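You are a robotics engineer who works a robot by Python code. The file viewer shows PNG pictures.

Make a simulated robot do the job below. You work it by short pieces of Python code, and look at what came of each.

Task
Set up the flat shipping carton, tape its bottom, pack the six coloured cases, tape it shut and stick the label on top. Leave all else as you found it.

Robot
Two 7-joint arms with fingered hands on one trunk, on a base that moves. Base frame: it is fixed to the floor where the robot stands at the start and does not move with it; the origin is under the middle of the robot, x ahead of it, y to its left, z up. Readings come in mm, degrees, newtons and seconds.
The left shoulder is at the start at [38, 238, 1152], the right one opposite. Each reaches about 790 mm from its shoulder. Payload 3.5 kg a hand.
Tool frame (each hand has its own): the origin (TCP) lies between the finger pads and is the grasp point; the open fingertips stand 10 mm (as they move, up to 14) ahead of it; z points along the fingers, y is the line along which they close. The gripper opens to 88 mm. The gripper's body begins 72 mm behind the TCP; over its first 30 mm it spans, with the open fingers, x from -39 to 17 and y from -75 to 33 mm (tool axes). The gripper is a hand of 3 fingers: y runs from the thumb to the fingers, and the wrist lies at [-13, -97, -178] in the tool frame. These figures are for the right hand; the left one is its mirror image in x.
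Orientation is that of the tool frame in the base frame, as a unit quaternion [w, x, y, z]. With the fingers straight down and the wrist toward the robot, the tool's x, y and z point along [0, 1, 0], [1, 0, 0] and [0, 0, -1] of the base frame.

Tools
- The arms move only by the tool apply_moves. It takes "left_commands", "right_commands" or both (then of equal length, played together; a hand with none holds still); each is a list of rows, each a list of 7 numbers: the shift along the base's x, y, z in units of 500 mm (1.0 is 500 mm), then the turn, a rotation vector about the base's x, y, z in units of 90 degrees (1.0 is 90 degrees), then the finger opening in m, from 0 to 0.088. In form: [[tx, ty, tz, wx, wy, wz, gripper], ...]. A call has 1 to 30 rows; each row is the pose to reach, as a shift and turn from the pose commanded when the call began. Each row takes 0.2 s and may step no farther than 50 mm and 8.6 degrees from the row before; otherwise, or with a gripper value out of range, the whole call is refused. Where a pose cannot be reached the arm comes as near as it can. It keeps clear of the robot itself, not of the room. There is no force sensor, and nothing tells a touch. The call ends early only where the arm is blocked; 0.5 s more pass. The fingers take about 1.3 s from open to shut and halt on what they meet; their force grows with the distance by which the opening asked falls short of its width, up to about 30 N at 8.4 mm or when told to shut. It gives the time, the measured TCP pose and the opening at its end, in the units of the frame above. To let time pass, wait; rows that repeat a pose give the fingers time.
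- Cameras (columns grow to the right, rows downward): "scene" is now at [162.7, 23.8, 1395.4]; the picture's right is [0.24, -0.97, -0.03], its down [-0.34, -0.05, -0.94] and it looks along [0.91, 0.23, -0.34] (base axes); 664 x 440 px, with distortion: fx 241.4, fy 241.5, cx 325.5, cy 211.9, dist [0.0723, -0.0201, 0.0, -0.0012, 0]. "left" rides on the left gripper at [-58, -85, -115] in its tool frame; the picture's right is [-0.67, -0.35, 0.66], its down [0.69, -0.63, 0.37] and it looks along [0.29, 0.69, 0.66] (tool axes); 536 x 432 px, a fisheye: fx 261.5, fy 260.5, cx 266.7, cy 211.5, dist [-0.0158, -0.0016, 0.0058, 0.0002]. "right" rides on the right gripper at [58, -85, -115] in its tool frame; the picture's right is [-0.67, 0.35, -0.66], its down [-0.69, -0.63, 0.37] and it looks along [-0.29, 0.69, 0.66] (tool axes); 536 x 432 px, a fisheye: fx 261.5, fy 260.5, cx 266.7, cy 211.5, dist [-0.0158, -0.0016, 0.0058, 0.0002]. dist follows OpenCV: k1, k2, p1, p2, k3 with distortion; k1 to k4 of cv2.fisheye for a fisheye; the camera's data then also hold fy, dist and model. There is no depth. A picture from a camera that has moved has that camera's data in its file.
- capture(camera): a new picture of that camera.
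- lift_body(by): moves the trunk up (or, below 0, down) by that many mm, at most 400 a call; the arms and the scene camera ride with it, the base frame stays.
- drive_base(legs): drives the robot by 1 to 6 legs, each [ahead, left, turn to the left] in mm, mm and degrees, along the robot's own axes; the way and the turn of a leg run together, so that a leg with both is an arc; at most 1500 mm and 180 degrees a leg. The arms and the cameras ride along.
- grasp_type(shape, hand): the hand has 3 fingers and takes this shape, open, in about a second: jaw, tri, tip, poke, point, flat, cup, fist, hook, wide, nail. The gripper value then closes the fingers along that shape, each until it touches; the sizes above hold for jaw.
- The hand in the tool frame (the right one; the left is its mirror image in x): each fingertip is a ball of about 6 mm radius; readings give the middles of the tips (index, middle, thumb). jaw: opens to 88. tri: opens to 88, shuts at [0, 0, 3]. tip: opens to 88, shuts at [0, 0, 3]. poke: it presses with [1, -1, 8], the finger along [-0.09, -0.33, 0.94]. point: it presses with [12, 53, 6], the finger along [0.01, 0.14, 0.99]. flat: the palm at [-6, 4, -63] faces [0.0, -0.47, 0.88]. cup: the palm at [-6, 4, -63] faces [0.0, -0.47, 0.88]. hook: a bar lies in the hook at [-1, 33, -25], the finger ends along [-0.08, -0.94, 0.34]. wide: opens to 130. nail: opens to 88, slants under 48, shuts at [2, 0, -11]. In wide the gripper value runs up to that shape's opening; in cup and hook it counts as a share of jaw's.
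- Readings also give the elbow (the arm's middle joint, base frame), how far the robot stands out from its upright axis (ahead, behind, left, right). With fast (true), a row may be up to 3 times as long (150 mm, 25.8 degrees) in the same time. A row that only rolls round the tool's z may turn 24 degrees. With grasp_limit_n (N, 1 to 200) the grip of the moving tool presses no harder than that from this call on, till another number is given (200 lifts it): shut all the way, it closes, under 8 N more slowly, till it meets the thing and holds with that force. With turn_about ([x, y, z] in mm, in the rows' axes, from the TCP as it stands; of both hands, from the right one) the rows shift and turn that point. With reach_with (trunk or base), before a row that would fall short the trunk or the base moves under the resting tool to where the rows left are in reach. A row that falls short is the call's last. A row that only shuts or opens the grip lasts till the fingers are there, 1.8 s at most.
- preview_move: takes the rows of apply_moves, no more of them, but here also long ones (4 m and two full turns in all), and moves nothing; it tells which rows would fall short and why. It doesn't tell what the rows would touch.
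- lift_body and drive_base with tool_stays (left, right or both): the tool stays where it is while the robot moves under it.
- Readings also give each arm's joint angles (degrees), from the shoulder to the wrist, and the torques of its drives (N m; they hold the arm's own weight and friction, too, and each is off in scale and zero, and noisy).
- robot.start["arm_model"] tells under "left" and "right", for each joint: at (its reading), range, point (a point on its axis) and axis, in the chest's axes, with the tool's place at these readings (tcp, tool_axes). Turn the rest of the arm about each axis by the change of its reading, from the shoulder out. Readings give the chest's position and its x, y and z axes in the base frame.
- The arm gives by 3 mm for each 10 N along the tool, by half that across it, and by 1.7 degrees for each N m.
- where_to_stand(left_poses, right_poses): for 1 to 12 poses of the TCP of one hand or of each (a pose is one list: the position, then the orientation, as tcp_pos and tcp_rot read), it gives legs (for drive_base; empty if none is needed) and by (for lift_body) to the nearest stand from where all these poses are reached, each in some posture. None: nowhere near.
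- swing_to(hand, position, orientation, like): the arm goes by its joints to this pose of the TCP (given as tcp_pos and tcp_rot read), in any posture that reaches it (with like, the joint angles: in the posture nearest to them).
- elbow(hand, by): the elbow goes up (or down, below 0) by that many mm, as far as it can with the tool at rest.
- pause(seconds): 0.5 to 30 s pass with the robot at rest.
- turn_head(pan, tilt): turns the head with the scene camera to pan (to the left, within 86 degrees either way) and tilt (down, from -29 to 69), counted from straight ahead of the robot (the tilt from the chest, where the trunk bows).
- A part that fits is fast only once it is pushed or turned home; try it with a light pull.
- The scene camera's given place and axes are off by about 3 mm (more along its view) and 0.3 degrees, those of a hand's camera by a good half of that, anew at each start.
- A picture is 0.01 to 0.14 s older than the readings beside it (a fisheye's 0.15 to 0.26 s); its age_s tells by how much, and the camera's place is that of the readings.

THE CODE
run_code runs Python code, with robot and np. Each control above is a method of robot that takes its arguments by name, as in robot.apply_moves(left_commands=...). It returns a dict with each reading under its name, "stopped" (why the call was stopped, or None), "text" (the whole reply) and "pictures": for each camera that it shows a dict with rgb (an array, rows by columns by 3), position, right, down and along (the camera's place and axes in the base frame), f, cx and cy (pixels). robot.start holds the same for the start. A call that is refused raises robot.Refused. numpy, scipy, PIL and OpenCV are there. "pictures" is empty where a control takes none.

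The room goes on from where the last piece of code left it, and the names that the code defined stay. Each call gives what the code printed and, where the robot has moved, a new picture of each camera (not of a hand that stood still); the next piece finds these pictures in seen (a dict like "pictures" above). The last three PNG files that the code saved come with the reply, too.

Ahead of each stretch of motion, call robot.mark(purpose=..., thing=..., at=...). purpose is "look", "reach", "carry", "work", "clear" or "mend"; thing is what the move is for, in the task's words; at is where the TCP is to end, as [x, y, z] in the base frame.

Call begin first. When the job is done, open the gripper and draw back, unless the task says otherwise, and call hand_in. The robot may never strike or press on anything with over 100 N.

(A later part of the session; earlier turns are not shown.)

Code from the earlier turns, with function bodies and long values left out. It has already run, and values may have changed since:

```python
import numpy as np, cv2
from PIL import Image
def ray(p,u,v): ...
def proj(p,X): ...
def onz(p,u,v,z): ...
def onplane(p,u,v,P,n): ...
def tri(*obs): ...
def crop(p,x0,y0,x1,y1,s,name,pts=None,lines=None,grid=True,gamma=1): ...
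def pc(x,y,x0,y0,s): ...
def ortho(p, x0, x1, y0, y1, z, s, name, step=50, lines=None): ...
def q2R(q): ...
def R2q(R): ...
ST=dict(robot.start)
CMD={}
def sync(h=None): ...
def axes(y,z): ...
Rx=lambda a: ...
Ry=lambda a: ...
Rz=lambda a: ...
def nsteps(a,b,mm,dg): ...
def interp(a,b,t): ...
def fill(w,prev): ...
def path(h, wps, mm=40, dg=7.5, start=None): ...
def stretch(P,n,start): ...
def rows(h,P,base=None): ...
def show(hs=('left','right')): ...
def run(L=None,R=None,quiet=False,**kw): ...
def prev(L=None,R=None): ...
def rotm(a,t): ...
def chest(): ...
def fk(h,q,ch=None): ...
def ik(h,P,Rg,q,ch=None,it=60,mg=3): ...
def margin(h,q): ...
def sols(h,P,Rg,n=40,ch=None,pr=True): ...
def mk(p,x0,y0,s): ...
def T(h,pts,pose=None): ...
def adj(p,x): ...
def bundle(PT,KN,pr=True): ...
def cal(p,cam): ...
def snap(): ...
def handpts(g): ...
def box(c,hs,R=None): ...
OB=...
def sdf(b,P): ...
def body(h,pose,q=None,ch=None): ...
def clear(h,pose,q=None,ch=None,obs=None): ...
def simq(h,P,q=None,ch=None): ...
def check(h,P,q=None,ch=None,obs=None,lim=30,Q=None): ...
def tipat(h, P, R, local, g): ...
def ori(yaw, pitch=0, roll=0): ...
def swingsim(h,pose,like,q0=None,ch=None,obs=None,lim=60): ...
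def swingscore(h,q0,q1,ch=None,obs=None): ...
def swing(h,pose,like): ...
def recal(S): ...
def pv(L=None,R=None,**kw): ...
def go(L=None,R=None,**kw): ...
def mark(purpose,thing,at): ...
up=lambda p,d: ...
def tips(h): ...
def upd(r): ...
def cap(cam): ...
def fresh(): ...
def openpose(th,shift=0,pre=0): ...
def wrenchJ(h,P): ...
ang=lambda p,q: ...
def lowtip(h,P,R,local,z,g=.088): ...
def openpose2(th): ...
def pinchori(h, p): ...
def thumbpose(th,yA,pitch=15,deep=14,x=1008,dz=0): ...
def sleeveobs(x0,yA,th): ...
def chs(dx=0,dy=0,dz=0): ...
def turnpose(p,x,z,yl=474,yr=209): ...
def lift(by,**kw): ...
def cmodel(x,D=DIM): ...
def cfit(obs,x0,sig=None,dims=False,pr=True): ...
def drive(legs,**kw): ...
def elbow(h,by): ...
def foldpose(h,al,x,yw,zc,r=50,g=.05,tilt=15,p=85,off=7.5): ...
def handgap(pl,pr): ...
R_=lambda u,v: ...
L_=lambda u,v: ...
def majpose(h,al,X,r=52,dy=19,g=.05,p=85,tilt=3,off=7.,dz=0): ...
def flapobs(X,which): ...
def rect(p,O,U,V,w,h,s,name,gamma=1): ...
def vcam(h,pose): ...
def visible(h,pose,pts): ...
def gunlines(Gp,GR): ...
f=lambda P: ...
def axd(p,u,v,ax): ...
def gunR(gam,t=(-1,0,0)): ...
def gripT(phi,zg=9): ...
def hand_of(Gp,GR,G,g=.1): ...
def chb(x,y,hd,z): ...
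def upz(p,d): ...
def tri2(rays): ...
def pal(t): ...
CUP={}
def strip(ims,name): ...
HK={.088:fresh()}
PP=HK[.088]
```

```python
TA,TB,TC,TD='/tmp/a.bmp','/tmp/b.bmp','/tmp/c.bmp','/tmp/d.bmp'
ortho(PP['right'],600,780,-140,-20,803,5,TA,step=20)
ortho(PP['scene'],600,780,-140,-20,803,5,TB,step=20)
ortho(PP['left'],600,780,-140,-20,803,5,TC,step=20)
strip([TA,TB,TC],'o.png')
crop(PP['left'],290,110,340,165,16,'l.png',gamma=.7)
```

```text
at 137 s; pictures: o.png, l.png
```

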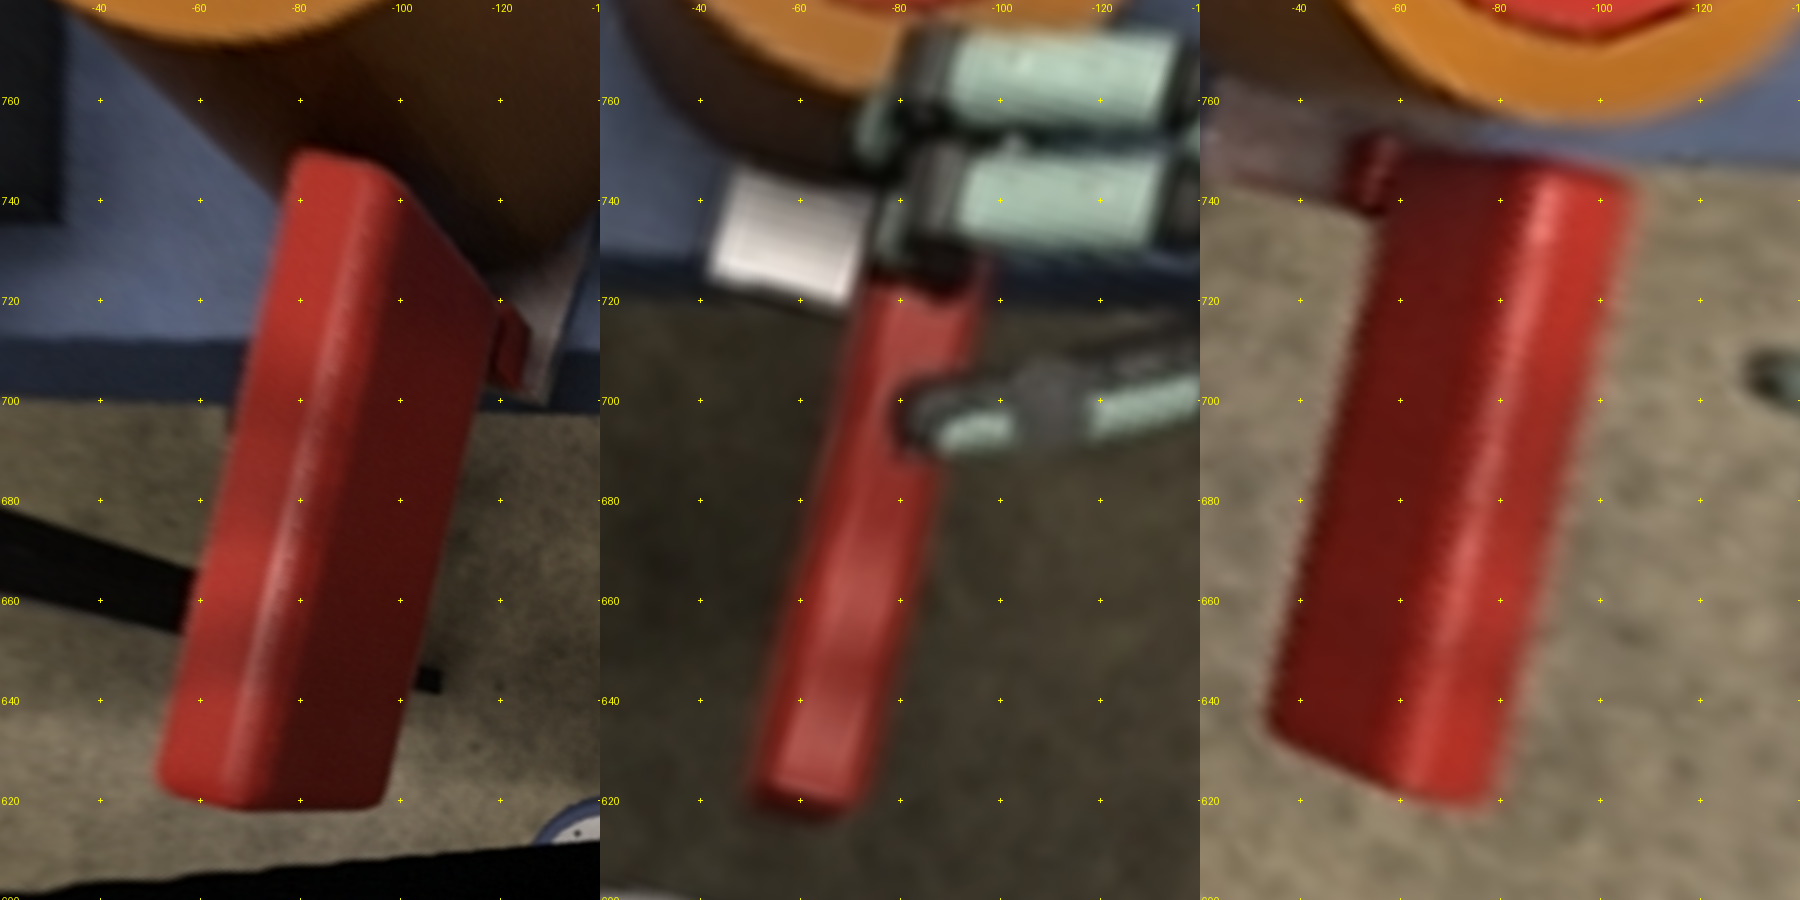

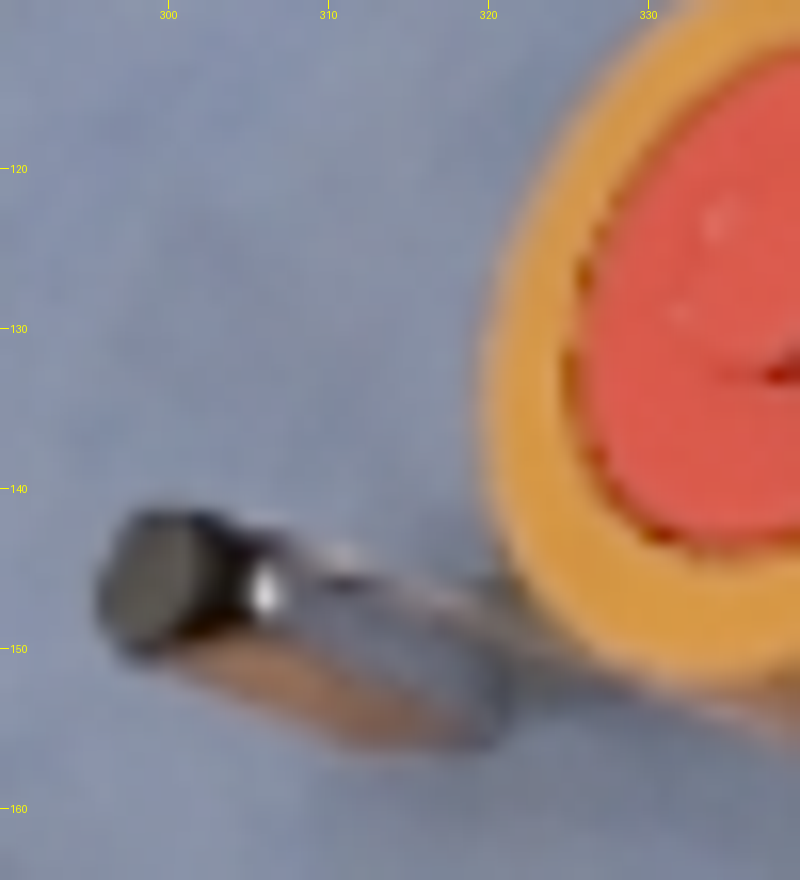

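```python
ROLL=np.array([-105.7,60.5]); H0,H1,HY=-164,-295,38.2
GP1=np.array([900,-161,792.]); GR1=Rz(-12.2)
ca,sa=np.cos(np.radians(28.1)),np.sin(np.radians(28.1))
def p2t(q): q=np.atleast_2d(np.array(q,float)); return np.stack([q[:,0],4+ca*q[:,1]-sa*q[:,2],-63+sa*q[:,1]+ca*q[:,2]],1)
def hookG(xg=-203,a0=32,n0=17.5,tau=13,sgn=1):
    # sgn=1: thumb to the butt (P4), -1: thumb to the nose (P3). returns tool pose in the gun frame
    t=np.radians(tau); e=np.array([-sgn,0,0.]); m=np.array([0,-sgn,0.]); a=np.array([0,0,-1.])
    xt=np.cos(t)*e-np.sin(t)*m; n=np.sin(t)*e+np.cos(t)*m
    R=axes(ca*a-sa*n,sa*a+ca*n); assert np.allclose(R.apply([1,0,0]),xt,atol=1e-6)
    return np.array([xg,HY,0])-R.apply(p2t([0,a0,n0])[0]),R
G4=hookG()
hk=p2t([[-11,14,-10],[-11,57,-5],[-10,64,19],[-9,53,35],[11,12,-10],[10,52,-5],[9,57,18],[7,46,33],[28,-12,10],[36,24,9],[40,46,8]])
print((G4[1].apply(hk)+G4[0]).round())
pg=hand_of(GP1,GR1,G4,.088); print(pg[0], T('right',np.array([[-13,-97,-178.],[58,-85,-115]]),pg))
print('now',ST['right_joint angles']); sols('right',pg[0],pg[1],n=30)
cx,cy,top=975,305,956
for nm,Gp,gam,ch in(('start',[cx+144,cy,top-52],4,chb(575,260,0,1200)),('edge',[cx+135,cy,top+10],8,chb(575,260,0,1200)),('mid',[cx,cy,top+12],20,chb(575,260,0,1200)),('mid2',[cx,cy,top+12],20,chb(435,260,0,1200)),('end',[cx-144,cy,top-52],45,chb(435,260,0,1200))):
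    p=hand_of(Gp,gunR(gam),G4); print(nm,'tcp',p[0].round(),'wrist',T('right',np.array([[-13,-97,-178.]]),p).round())
    S=sols('right',p[0],p[1],n=16,ch=ch,pr=False)
    for q in sorted(S,key=lambda q:-margin('right',q))[:4]: print('    ',np.round(q),'m',round(margin('right',q)),'elb',fk('right',q,ch)[2][3].round())
```

```text
[[-186.   63.   18.]
 [-187.   58.  -25.]
 [-194.   34.  -32.]
 [-198.   19.  -21.]
 [-208.   67.   20.]
 [-208.   62.  -20.]
 [-212.   40.  -25.]
 [-213.   25.  -14.]
 [-229.   52.   44.]
 [-236.   55.    8.]
 [-240.   56.  -14.]]
[ 692.6 -116.9  797.9] [[751.8 -21.7 967.3]
 [666.3 -36.7 927. ]]
now [8.7, 74.9, -30.5, 135.8, 109.3, -33.8, -43.0]
[  54.   37.  -66.  116.  135. -161.   92.] m 3 elbow [ 691. -302.  965.]
[  76.   41.  -91.  116. -142.  117.  169.] m 3 elbow [ 745. -293. 1060.]
[ 109.   29. -127.  115. -101.   68. -169.] m 3 elbow [ 777. -193. 1196.]
[ 121.   17. -141.  115.  -79.   46. -169.] m 3 elbow [ 763. -116. 1238.]
start tcp [1103.  299. 1115.] wrist [[1211.  130. 1085.]]
     [ 91.  23. -94.  34. -14. 106. 137.] m 32 elb [ 956.   25. 1166.]
     [  90.   23.  -93.   34. -128. -106.   24.] m 32 elb [ 956.   25. 1164.]
     [ 77.  17. -40.  34. -69. 109. 151.] m 21 elb [ 943.   31. 1112.]
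     [ 101.   18. -134.   34.  -83. -117.   20.] m 13 elb [ 958.   53. 1196.]
edge tcp [1080.  299. 1176.] wrist [[1190.  130. 1153.]]
     [ 111.   29. -127.   55.  -96. -104.    8.] m 20 elb [ 954.   16. 1272.]
     [  70.   14.  -15.   55.  156. -108.   59.] m 8 elb [ 931.   25. 1082.]
     [ 117.   23. -144.   55.   29.  115.  113.] m 3 elb [ 950.   46. 1288.]
     [  85.   32.  -65.   56. -161.  -90.   29.] m 3 elb [ 951.  -30. 1165.]
mid tcp [ 902.  299. 1167.] wrist [[1014.  130. 1168.]]
     [ 106.   56. -102.  112. -135.  -52.  -27.] m 29 elb [ 916. -112. 1288.]
     [ 48.  21. -21. 111. 137. -84.  64.] m 27 elb [863. -42. 994.]
     [ 84.  55. -74. 112. -13.  46. 156.] m 16 elb [ 913. -137. 1200.]
     [ 61.  42. -43. 111. 153. -58.  39.] m 11 elb [ 893. -115. 1080.]
mid2 tcp [ 902.  299. 1167.] wrist [[1014.  130. 1168.]]
     [ 114.   37. -122.   71.   16.   89.  116.] m 25 elb [ 805.  -17. 1299.]
     [  97.   42.  -89.   72. -146.  -78.    3.] m 18 elb [ 807.  -60. 1229.]
     [  68.  -13.   29.   71.  142. -156.   92.] m 8 elb [ 751.  132. 1051.]
     [ 124.   28. -144.   71.  -85. -104.  -13.] m 3 elb [ 797.   34. 1330.]
end tcp [ 681.  299. 1053.] wrist [[ 782.  130. 1101.]]
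     [  22.   -1.  -16.  127.  123. -120.   60.] m 17 elb [590.  42. 907.]
     [ 109.   50. -119.  129.   46.   34.   71.] m 15 elb [ 788.  -87. 1290.]
     [ 75.  55. -81. 129. -34.  24. 151.] m 15 elb [ 759. -151. 1159.]
     [  22.   -1.  -16.  127. -139.  120.  158.] m 14 elb [590.  43. 907.]
at 137 s; pictures: none, as the robot has not moved
```

```python
def best(h,p,ch,n=24,k=4):
    S=sols(h,p[0],p[1],n=n,ch=ch,pr=False)
    for q in sorted(S,key=lambda q:-margin(h,q))[:k]: print('    ',np.round(q),'m',round(margin(h,q)),'elb',fk(h,q,ch)[2][3].round())
G3=hookG(xg=-228,sgn=-1)
print((G3[1].apply(hk)+G3[0]).round())
for nm,G in(('P4',G4),('P3',G3)):
    pg=hand_of(GP1,GR1,G,.088)
    for b in((400,61,0,1135),(435,260,0,1135),(435,260,0,1230)):
        print(nm,b,'wrist',T('right',np.array([[-13,-97,-178.]]),pg).round()); best('right',pg,chb(*b))
for nm,Gp,gam,ch in(('start',[cx+144,cy,top-52],4,chb(450,260,0,1200)),('edge',[cx+135,cy,top+10],8,chb(450,260,0,1200)),('mid',[cx,cy,top+12],20,chb(450,260,0,1200)),('end',[cx-144,cy,top-52],45,chb(435,260,0,1200))):
    p=hand_of(Gp,gunR(gam),G3); print(nm,'tcp',p[0].round(),'wrist',T('right',np.array([[-13,-97,-178.]]),p).round()); best('right',p,ch)
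```

```text
[[-245.   14.   18.]
 [-244.   19.  -25.]
 [-237.   42.  -32.]
 [-233.   57.  -21.]
 [-223.    9.   20.]
 [-223.   14.  -20.]
 [-219.   37.  -25.]
 [-218.   52.  -14.]
 [-202.   25.   44.]
 [-195.   22.    8.]
 [-191.   20.  -14.]]
P4 (400, 61, 0, 1135) wrist [[752. -22. 967.]]
     [  70.   42.  -85.  117.  119. -125.   71.] m 27 elb [ 737. -300. 1038.]
     [  74.   42.  -89.  117. -143.  119.  168.] m 4 elb [ 745. -295. 1055.]
     [  53.   38.  -66.  116.  135. -161.   92.] m 3 elb [ 693. -303.  965.]
     [ 123.   15. -144.  115.  127.  -42.   32.] m 3 elb [ 761.  -99. 1243.]
P4 (435, 260, 0, 1135) wrist [[752. -22. 967.]]
     [  19.   67.  -37.  130.  110. -145.   48.] m 14 elb [ 574. -245. 1001.]
     [  80.   79. -111.  131.   93.  -92.   38.] m 13 elb [ 682. -229. 1153.]
     [  11.  -19.   23.  129.   17. -155.  -44.] m 4 elb [527. 107. 842.]
     [  39.   78.  -62.  131. -160.  120.  140.] m 4 elb [ 618. -255. 1069.]
P4 (435, 260, 0, 1230) wrist [[752. -22. 967.]]
     [  62.   69. -103.  116.   82.  -88.   36.] m 28 elb [ 687. -217. 1167.]
     [   1.  -11.   16.  115.   15. -133.  -42.] m 12 elb [482.  68. 927.]
     [ -2.  12.  -1. 114. 104. 152.  49.] m 12 elb [467. -42. 930.]
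     [ 10.  51. -33. 115. 160. 136. 106.] m 4 elb [ 534. -201. 1020.]
P3 (400, 61, 0, 1135) wrist [[ 643. -135.  967.]]
     [  -1.   26.  -25.  141.   71. -118. -161.] m 3 elb [ 438. -300.  853.]
P3 (435, 260, 0, 1135) wrist [[ 643. -135.  967.]]
     [-27.  97. -13. 135.  79. -32. 163.] m 9 elb [ 489. -282. 1159.]
     [ -27.   45.   13.  136. -142.   95.  -78.] m 8 elb [ 363. -195.  959.]
     [ -27.   98.  -13.  136. -117.   32.  -33.] m 8 elb [ 489. -282. 1159.]
     [ -21.   24.   22.  136.  101. -124.  163.] m 8 elb [ 369. -112.  887.]
P3 (435, 260, 0, 1230) wrist [[ 643. -135.  967.]]
     [-24.  55.  -8. 121.  80. -64. 147.] m 23 elb [ 392. -224. 1074.]
     [ -10.   80.  -36.  122. -127.   35.  -40.] m 22 elb [ 478. -275. 1156.]
     [ -24.   35.    5.  121. -149.   87.  -88.] m 15 elb [ 360. -150. 1011.]
     [  71.  -13.  138.  122.    8. -126.   46.] m 9 elb [ 739.  121. 1057.]
start tcp [1181.  299. 1128.] wrist [[1073.  130. 1158.]]
     [ 87.  31. -69.  52. -18.  32.   1.] m 50 elb [ 829.  -22. 1175.]
     [ 97.  33. -92.  52.  20.  34. -20.] m 50 elb [ 832.  -16. 1215.]
     [  76.   22.  -35.   51.  130.  -43. -136.] m 34 elb [ 819.    0. 1118.]
     [ 106.   31. -115.   52.   50.   43.  -37.] m 32 elb [ 831.    6. 1252.]
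edge tcp [1156.  299. 1194.] wrist [[1046.  130. 1216.]]
     [  78.   28.  -36.   65.  121.  -38. -123.] m 43 elb [ 820.  -27. 1134.]
     [  71.    7.    1.   64. -124.   66.   31.] m 30 elb [ 804.   53. 1081.]
     [  72.    4.    7.   64.   88.  -70. -114.] m 27 elb [ 801.   68. 1079.]
     [  74.   -6.   25.   65. -149.   82.   18.] m 15 elb [ 792.  113. 1083.]
mid tcp [ 973.  299. 1200.] wrist [[ 860.  130. 1200.]]
     [ 47.  11. -14. 118.  73. -63. -90.] m 26 elb [730.   2. 977.]
     [  54.   32.  -28.  118. -135.   41.   80.] m 26 elb [ 758.  -82. 1034.]
     [ 68.  49. -49. 119.  38. -21. -45.] m 25 elb [ 776. -136. 1129.]
     [ 114.   58. -106.  120.  -45.  -37.   73.] m 24 elb [ 777. -115. 1324.]
end tcp [ 731.  299. 1113.] wrist [[ 629.  130. 1065.]]
at 137 s; pictures: none, as the robot has not moved
```

```python
G4=hookG(xg=-209,a0=29)
pg=hand_of(GP1,GR1,G4,.088)
def sh(p,d,g=None): return [np.array(p[0],float)+d,p[1],p[2] if g is None else g]
low=sh(pg,[0,0,-7]); pre=sh(low,[-3,42,0]); top_=sh(pre,[0,0,72])
a=CMD['right']; midR=interp([a[0],a[1],.088],top_,.5)
P=path('right',[sh(midR,[0,0,22]),top_,pre+[25],low+[14],pg])
obs2={k:OB[k] for k in('table','disp','card')}
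obs2['handle']=box(GP1+GR1.apply([-229.5,HY,0]),[65.5,10.5,15],GR1); obs2['plate']=box(GP1+GR1.apply([-130,52,-27]),[51,25,3],GR1); obs2['roll']=box(GP1+GR1.apply([-105.7,60.5,0]),[50,40,24],GR1)
hseg=[(0,1,9,8),(1,2,8,7),(2,3,7,6),(4,5,9,8),(5,6,8,7),(6,7,7,6),(8,9,11,8),(9,10,8,6)]
def hookpts():
    P=[];r=[]
    for i,j,r0,r1 in hseg:
        for t in np.linspace(0,1,5): P.append(hk[i]*(1-t)+hk[j]*t); r.append(r0*(1-t)+r1*t)
    Pj,rj,tg=handpts(.05); k=[i for i,t in enumerate(tg) if t in('ring','cam','wrist')]
    pm=p2t([[x,a_,-14] for x in(-10,6) for a_ in(5,-20,-45,-70)])
    return np.vstack([P,Pj[k],pm]),np.r_[r,rj[k],np.full(8,14.)]
HP,HR=hookpts()
for i,p in enumerate(P):
    X=T('right',HP,p); print(i,p[0].round(),{n:int((sdf(b,X)-HR).min()) for n,b in obs2.items()})
Q,E=simq('right',P); print(E.max(),Q[[0,len(P)//3,len(P)//2,-1]].round())
print(pv(R=P))
```

```text
0 [699. -93. 854.] {'table': 108, 'disp': 83, 'card': 298, 'handle': 58, 'plate': 99, 'roll': 65}
1 [697. -91. 859.] {'table': 108, 'disp': 78, 'card': 299, 'handle': 59, 'plate': 99, 'roll': 66}
2 [696. -90. 863.] {'table': 109, 'disp': 74, 'card': 299, 'handle': 59, 'plate': 100, 'roll': 67}
3 [695. -88. 868.] {'table': 109, 'disp': 70, 'card': 299, 'handle': 60, 'plate': 100, 'roll': 68}
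4 [693. -86. 872.] {'table': 109, 'disp': 68, 'card': 299, 'handle': 60, 'plate': 100, 'roll': 69}
5 [692. -84. 877.] {'table': 110, 'disp': 65, 'card': 298, 'handle': 61, 'plate': 101, 'roll': 68}
6 [691. -83. 874.] {'table': 101, 'disp': 58, 'card': 296, 'handle': 54, 'plate': 93, 'roll': 62}
7 [689. -81. 871.] {'table': 92, 'disp': 49, 'card': 294, 'handle': 47, 'plate': 84, 'roll': 56}
8 [688. -79. 868.] {'table': 83, 'disp': 42, 'card': 290, 'handle': 40, 'plate': 76, 'roll': 52}
9 [686. -77. 866.] {'table': 76, 'disp': 38, 'card': 288, 'handle': 34, 'plate': 68, 'roll': 49}
10 [685. -75. 863.] {'table': 69, 'disp': 38, 'card': 286, 'handle': 27, 'plate': 61, 'roll': 45}
11 [684. -74. 860.] {'table': 63, 'disp': 39, 'card': 285, 'handle': 21, 'plate': 54, 'roll': 43}
12 [684. -74. 836.] {'table': 42, 'disp': 30, 'card': 281, 'handle': 5, 'plate': 35, 'roll': 40}
13 [684. -74. 812.] {'table': 23, 'disp': 26, 'card': 273, 'handle': 4, 'plate': 22, 'roll': 37}
14 [684. -74. 788.] {'table': 15, 'disp': 18, 'card': 262, 'handle': 12, 'plate': 22, 'roll': 34}
15 [685. -84. 788.] {'table': 14, 'disp': 23, 'card': 260, 'handle': 4, 'plate': 15, 'roll': 31}
16 [685. -95. 788.] {'table': 13, 'disp': 29, 'card': 258, 'handle': 3, 'plate': 9, 'roll': 28}
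17 [ 686. -105.  788.] {'table': 12, 'disp': 37, 'card': 256, 'handle': 3, 'plate': 6, 'roll': 25}
18 [ 687. -116.  788.] {'table': 11, 'disp': 44, 'card': 254, 'handle': -4, 'plate': 3, 'roll': 22}
19 [ 687. -116.  795.] {'table': 11, 'disp': 49, 'card': 257, 'handle': -3, 'plate': 4, 'roll': 22}
0.03148843950113469 [[  19.   78.  -38.  139.   96.  -36.  -23.]
 [  36.   34.  -31.  139.  129. -159.   76.]
 [  64.   36.  -65.  124.  141. -153.   95.]
 [  54.   37.  -68.  116.  133. -159.   91.]]
every row is in reach
right fingertips at the last pose, as now bent (base frame): [[700.0, -71.0, 815.0], [712.0, -78.0, 816.0], [678.0, -52.0, 773.0]]
at 137 s; pictures: scene
```

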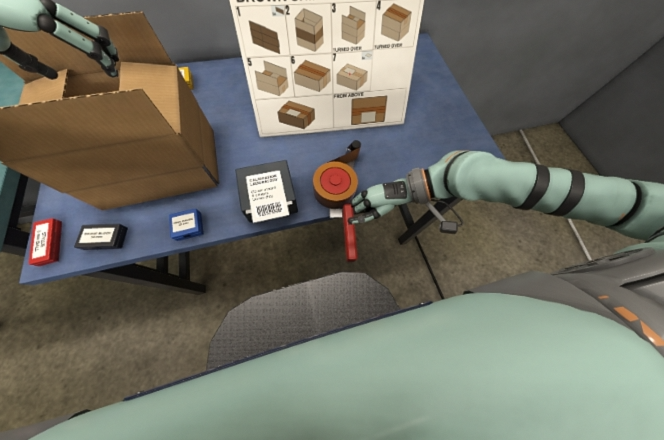

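```python
mark('reach','tape gun',pg[0])
lift(75); CMD['right'][2]=0.
pre=sh(low,[-3,44,0]); top_=sh(pre,[0,0,72])
P=path('right',[top_,pre+[25]])
P=[[p[0],p[1],.088] for p in P]
go(R=P); print(ST['right_fingertips'],tips('right'))
PP=fresh()
def gunlines(Gp,GR):
    t=np.linspace(0,2*np.pi,25); L=[]
    for z in(-24,24):
        L.append(np.stack([12*np.cos(t),12*np.sin(t),np.full(25,z)],1)); L.append(np.stack([ROLL[0]+54*np.cos(t),ROLL[1]+54*np.sin(t),np.full(25,z)],1))
    for y in(-10,10):
        L.append(np.array([[H0,HY+y,-15],[H1,HY+y,-15],[H1,HY+y,15],[H0,HY+y,15],[H0,HY+y,-15]]))
    for x in(H0,H1):
        for z in(-15,15): L.append(np.array([[x,HY-10,z],[x,HY+10,z]]))
    return [GR.apply(l)+Gp for l in L]
crop(PP['scene'],260,130,420,290,6,'s.png',lines=gunlines(GP1,GR1))
crop(PP['right'],0,0,536,432,2,'r.png',grid=False,lines=gunlines(GP1,GR1))
crop(PP['left'],260,30,440,180,5,'l.png',lines=gunlines(GP1,GR1))
```

```text
left pos [ 875.8  239.9 1168.8] err [0. 0. 0.] [0. 0. 0.] w 48.6 q [ 71.4  71.3 -38.8 105.1 136.1 -87.8 -19. ] elbow [ 652.4  527.8 1239. ]
right pos [699.7 -93.2 924.5] err [0. 0. 0.] [0. 0. 0.] w 0.0 q [  8.9  69.9 -31.5 131.  111.1 -39.7 -41.5] elbow [ 477.1 -457.6 1091.4]
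base [400.6, 61.0, -0.9] chest [399.2, 60.0, 1209.7] t 138.8
right pos [684.3 -71.8 789.3] err [ 0.5 -0.1  1.4] [0.1 0.3 0.3] w 39.8 q [  61.7   25.9  -90.1   95.2  106.  -115.4   59.5] elbow [ 702.1 -238.4 1069.9]
base [400.6, 61.0, -0.9] chest [399.2, 62.3, 1212.6] t 142.3
[[6.7, 28.0, -14.5], [-9.0, 31.3, -8.1], [40.8, 40.9, -34.5]] [[689.  -45.4 771.4]
 [701.5 -55.7 765.4]
 [668.1  -9.5 769.6]]
at 142 s; pictures: scene, right, left, s.png, r.png, l.png
```

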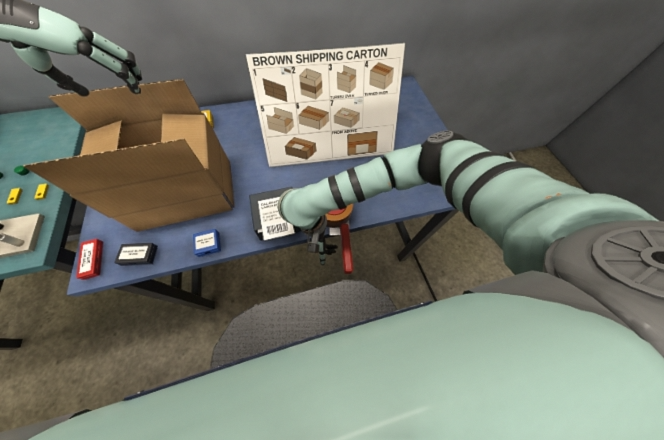

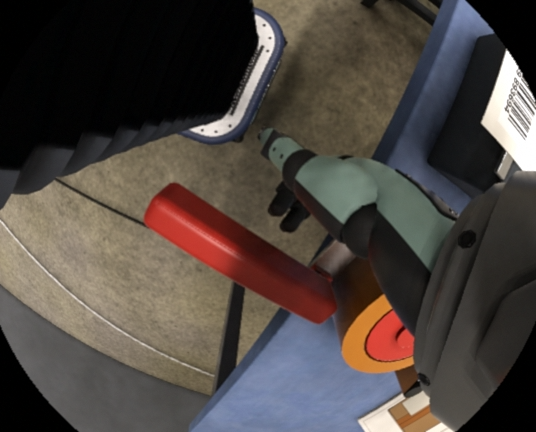

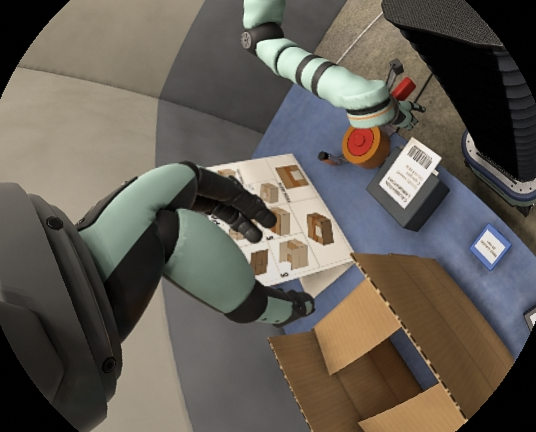

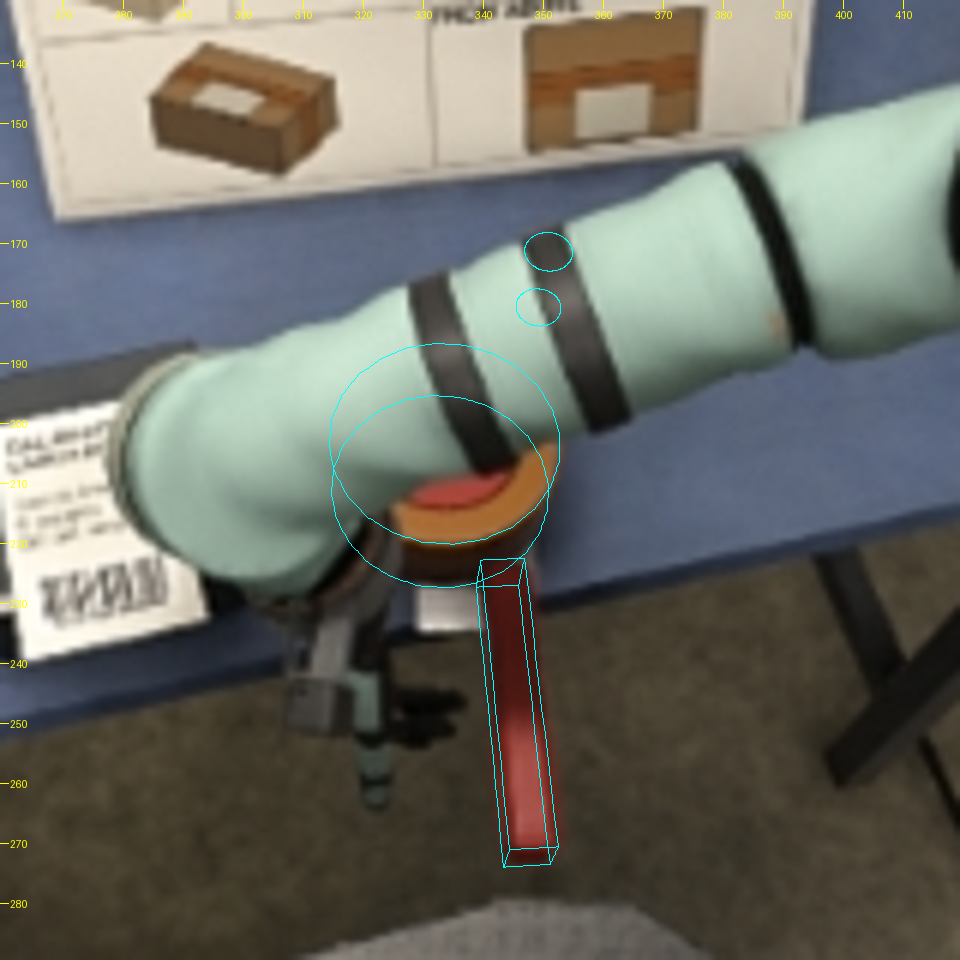

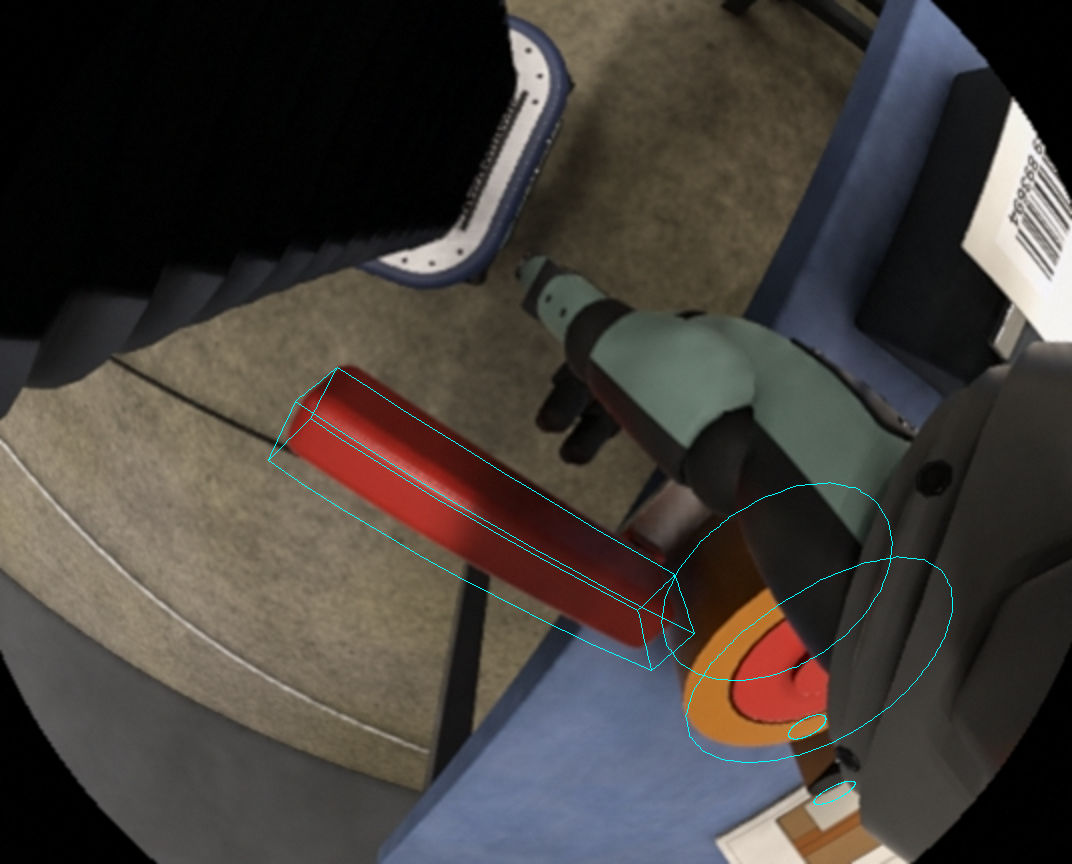

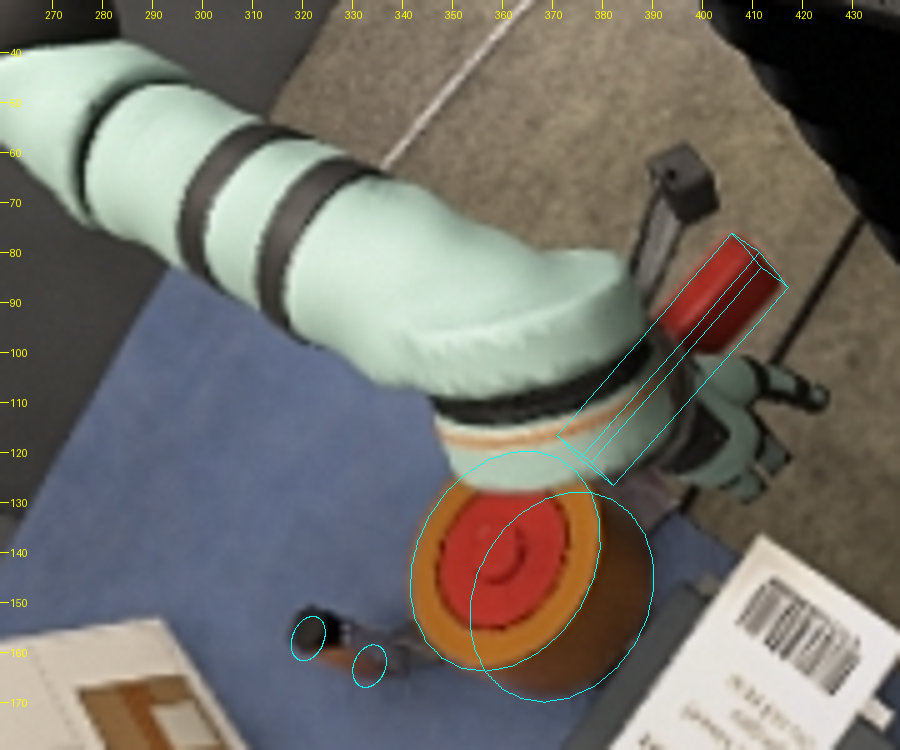

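```python
P=path('right',[sh(low,[-2.5,38,-5])+[8],sh(low,[0,2,-5])+[12],sh(pg,[0,2,-2])+[6]])
run(R=P); print(ST['right_fingertips'],pal(ST['right_fingertips']).tolist())
Pa=fresh()
run(R=[sh(pg,[0,2,-2],0.)]); print(ST['right_fingertips'],pal(ST['right_fingertips']).tolist(),ST['right_joint torques'])
PP=fresh()
crop(Pa['scene'],290,180,400,290,6,TA,lines=gunlines(GP1,GR1)); crop(PP['scene'],290,180,400,290,6,TB,lines=gunlines(GP1,GR1)); strip([TA,TB],'s.png')
crop(Pa['right'],120,80,460,400,2,TA,grid=False,gamma=.7); crop(PP['right'],120,80,460,400,2,TB,grid=False,gamma=.7); strip([TA,TB],'r.png')
crop(PP['left'],300,50,440,180,6,'l.png',lines=gunlines(GP1,GR1))
```

```text
right pos [ 686.5 -112.7  792.6] err [-0.3  1.  -0.3] [0.1 0.3 0.2] w 40.1 q [  60.7   33.6  -90.   100.7  104.  -113.9   56.5] elbow [ 699.5 -279.7 1077.3]
base [400.6, 61.0, -0.9] chest [399.4, 62.0, 1212.6] t 144.0
[[7.0, 29.5, -13.9], [-9.0, 31.3, -8.1], [40.8, 40.9, -34.5]] [[7.0, 46.0, 31.0], [-9.0, 50.0, 35.0], [41.0, 46.0, 8.0]]
right pos [ 686.5 -112.7  792.6] err [-0.3  1.  -0.3] [-0.   0.3  0.4] w 32.6 q [  60.7   33.6  -90.   100.6  104.1 -113.9   56.5] elbow [ 699.5 -279.7 1077.3]
base [400.6, 61.0, -0.9] chest [399.3, 61.8, 1212.6] t 144.7
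[[5.8, 23.5, -16.4], [-9.7, 19.0, -16.4], [40.8, 40.9, -34.5]] [[6.0, 39.0, 32.0], [-10.0, 35.0, 34.0], [41.0, 46.0, 8.0]] [14.04, 2.42, 4.47, 2.29, 0.2, -0.22, -0.02]
at 145 s; pictures: scene, right, s.png, r.png, l.png
```

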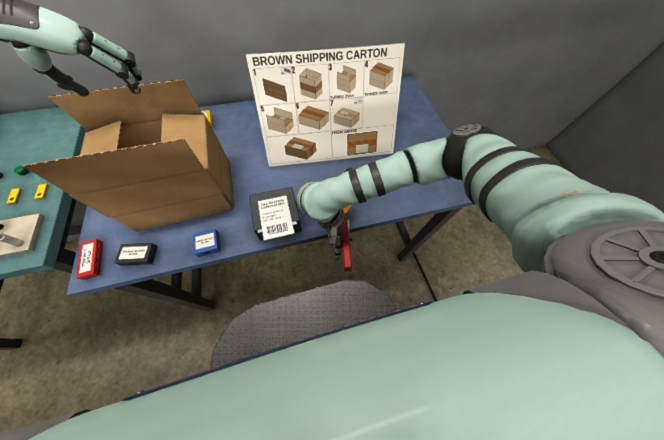

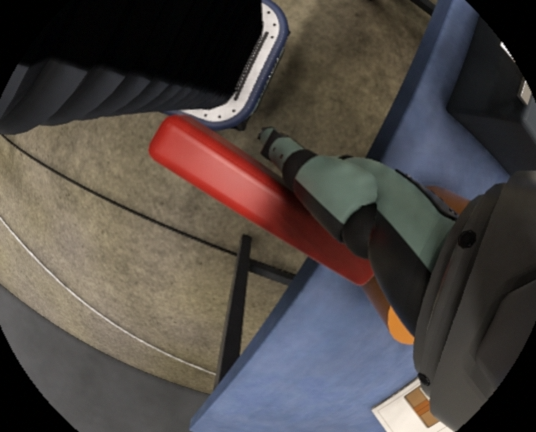

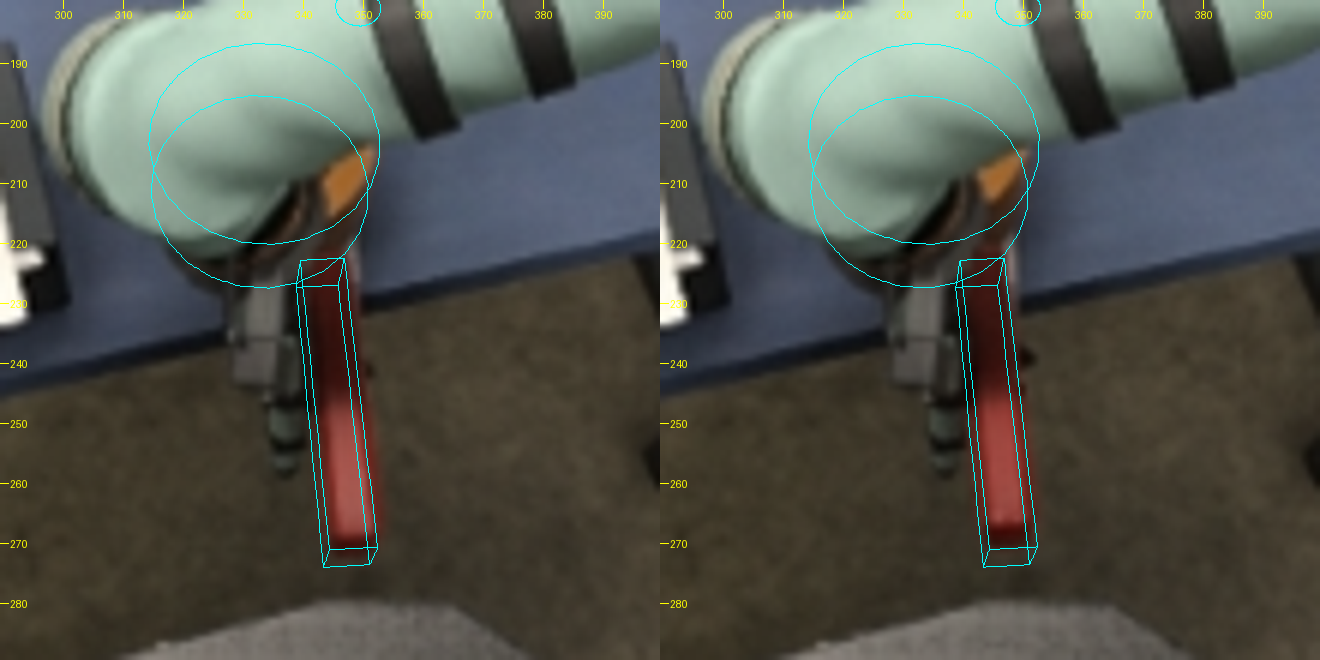

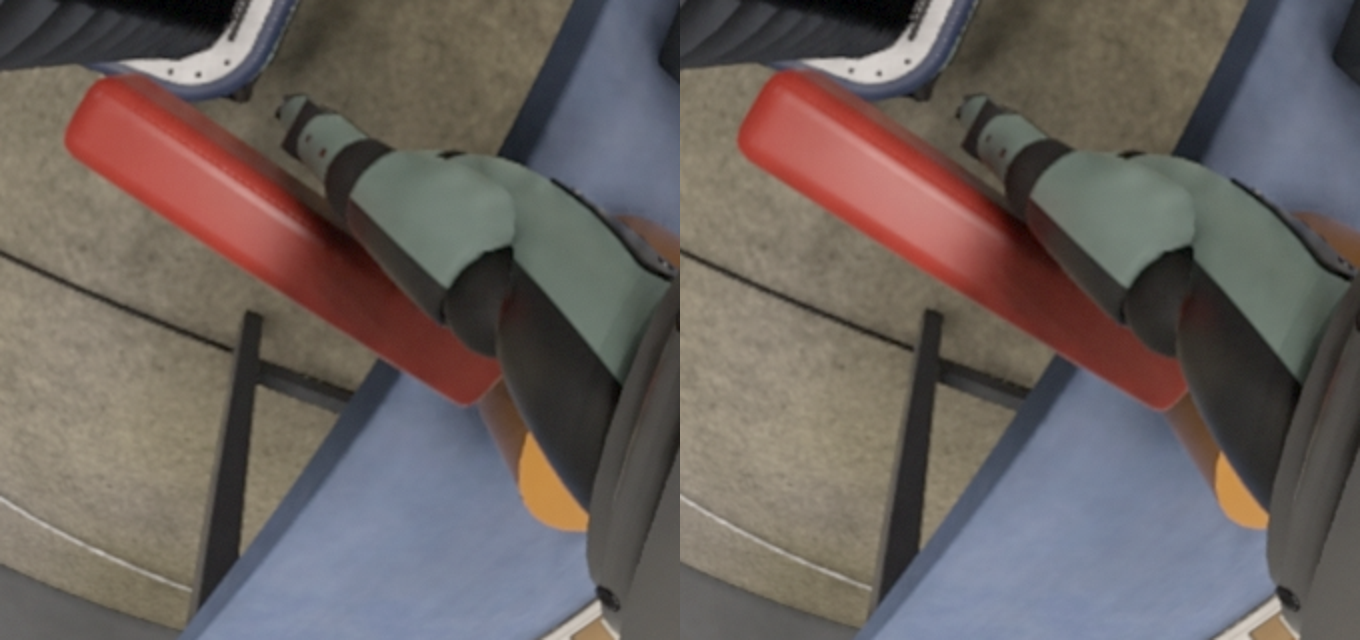

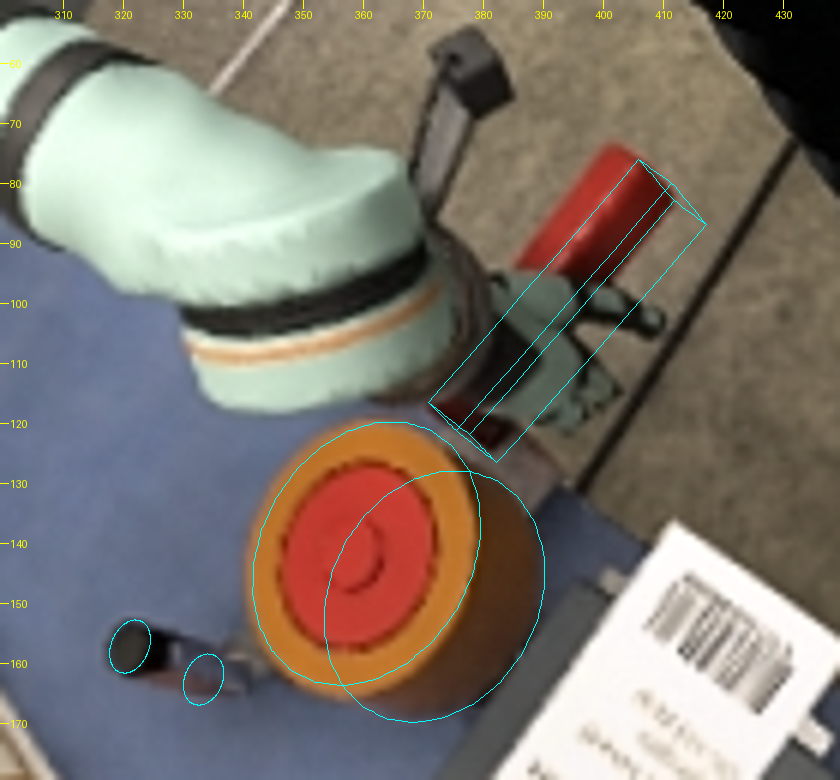

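```python
Pb=PP
mark('carry','tape gun',[690,-113,900])
run(R=path('right',[sh(CMD['right'],[0,0,25])],mm=6.5)); print(ST['right_fingertips'],pal(ST['right_fingertips']).tolist(),ST['right_joint torques'])
PP=fresh()
crop(PP['scene'],290,160,400,290,7,'s.png',lines=gunlines(GP1+[0,0,25],GR1))
crop(Pb['right'],120,60,460,400,2,TA,grid=False,gamma=.7); crop(PP['right'],120,60,460,400,2,TB,grid=False,gamma=.7); strip([TA,TB],'r.png')
crop(PP['left'],290,40,440,180,6,'l.png',lines=gunlines(GP1+[0,0,25],GR1))
```

```text
right pos [ 686.9 -112.9  820.4] err [0.1 0.8 2.5] [-0.3  0.5  0.2] w 20.8 q [  64.4   35.3  -90.5  104.5  108.6 -115.3   59.4] elbow [ 708.6 -282.6 1097. ]
base [400.6, 61.0, -0.9] chest [399.6, 61.8, 1212.6] t 146.0
[[6.1, 8.5, -24.9], [-9.4, 5.3, -24.9], [43.3, 40.4, -34.7]] [[6.0, 22.0, 31.0], [-9.0, 19.0, 33.0], [43.0, 45.0, 8.0]] [15.21, 2.16, 4.65, 2.1, 0.23, -0.26, -0.09]
at 146 s; pictures: scene, right, s.png, r.png, l.png
```

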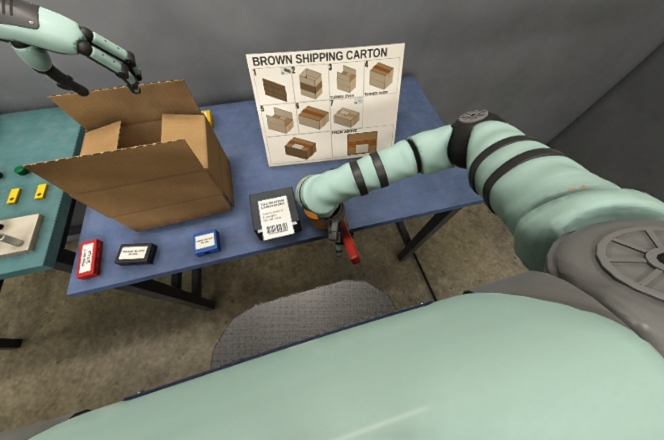

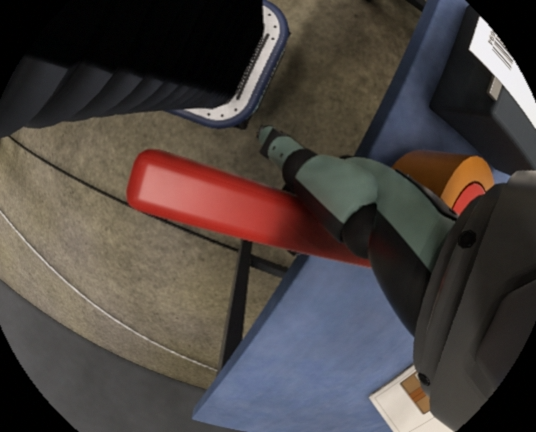

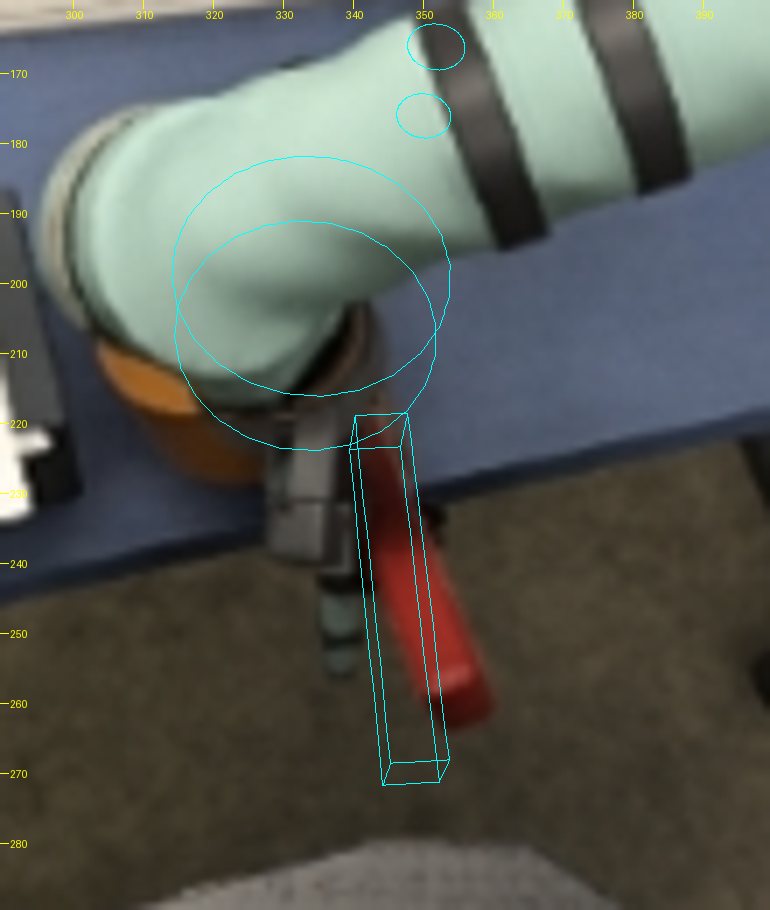

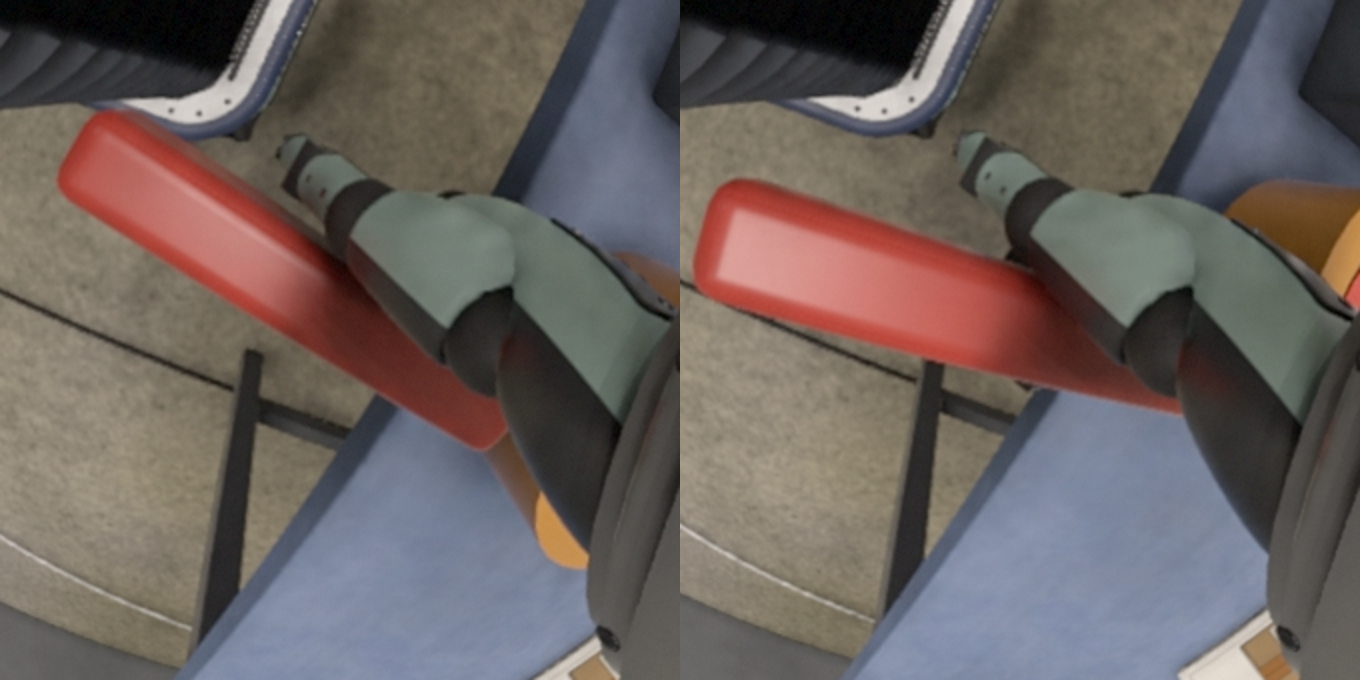

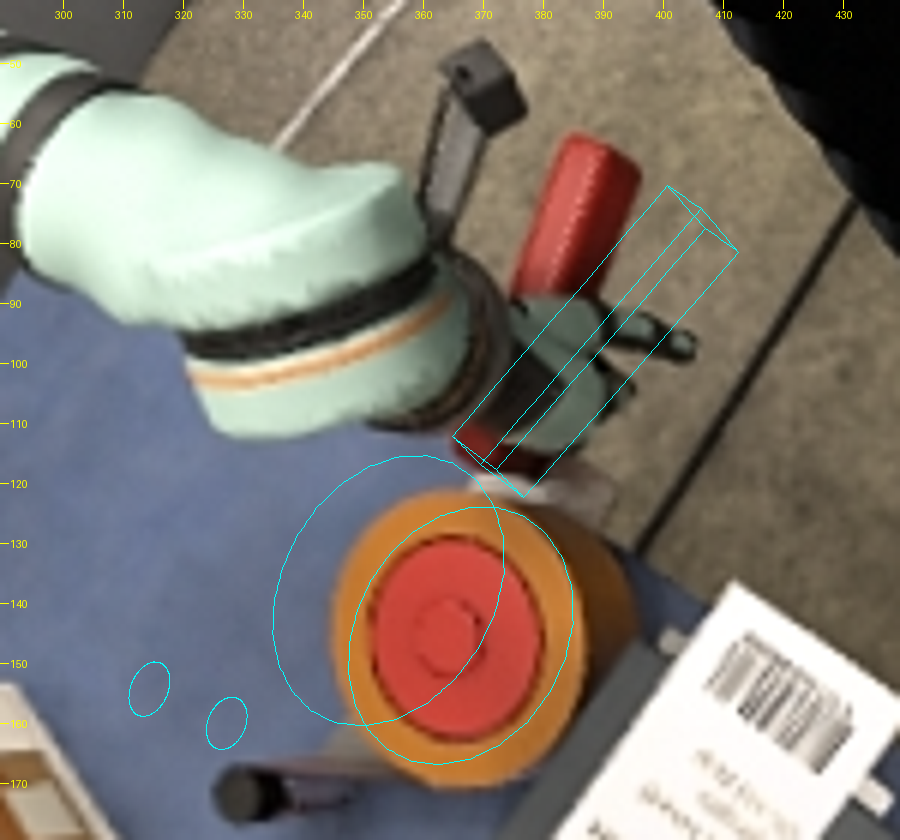

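```python
r=robot.capture(camera='right'); print(r['text'][:1500])
PP=fresh()
crop(PP['left'],310,50,420,185,7,'l.png')
crop(PP['right'],110,120,500,290,3,'r.png',gamma=.8)
crop(PP['scene'],295,160,375,275,9,'s.png',gamma=.8)
```

```text
taken
at 146 s; pictures: l.png, r.png, s.png
```

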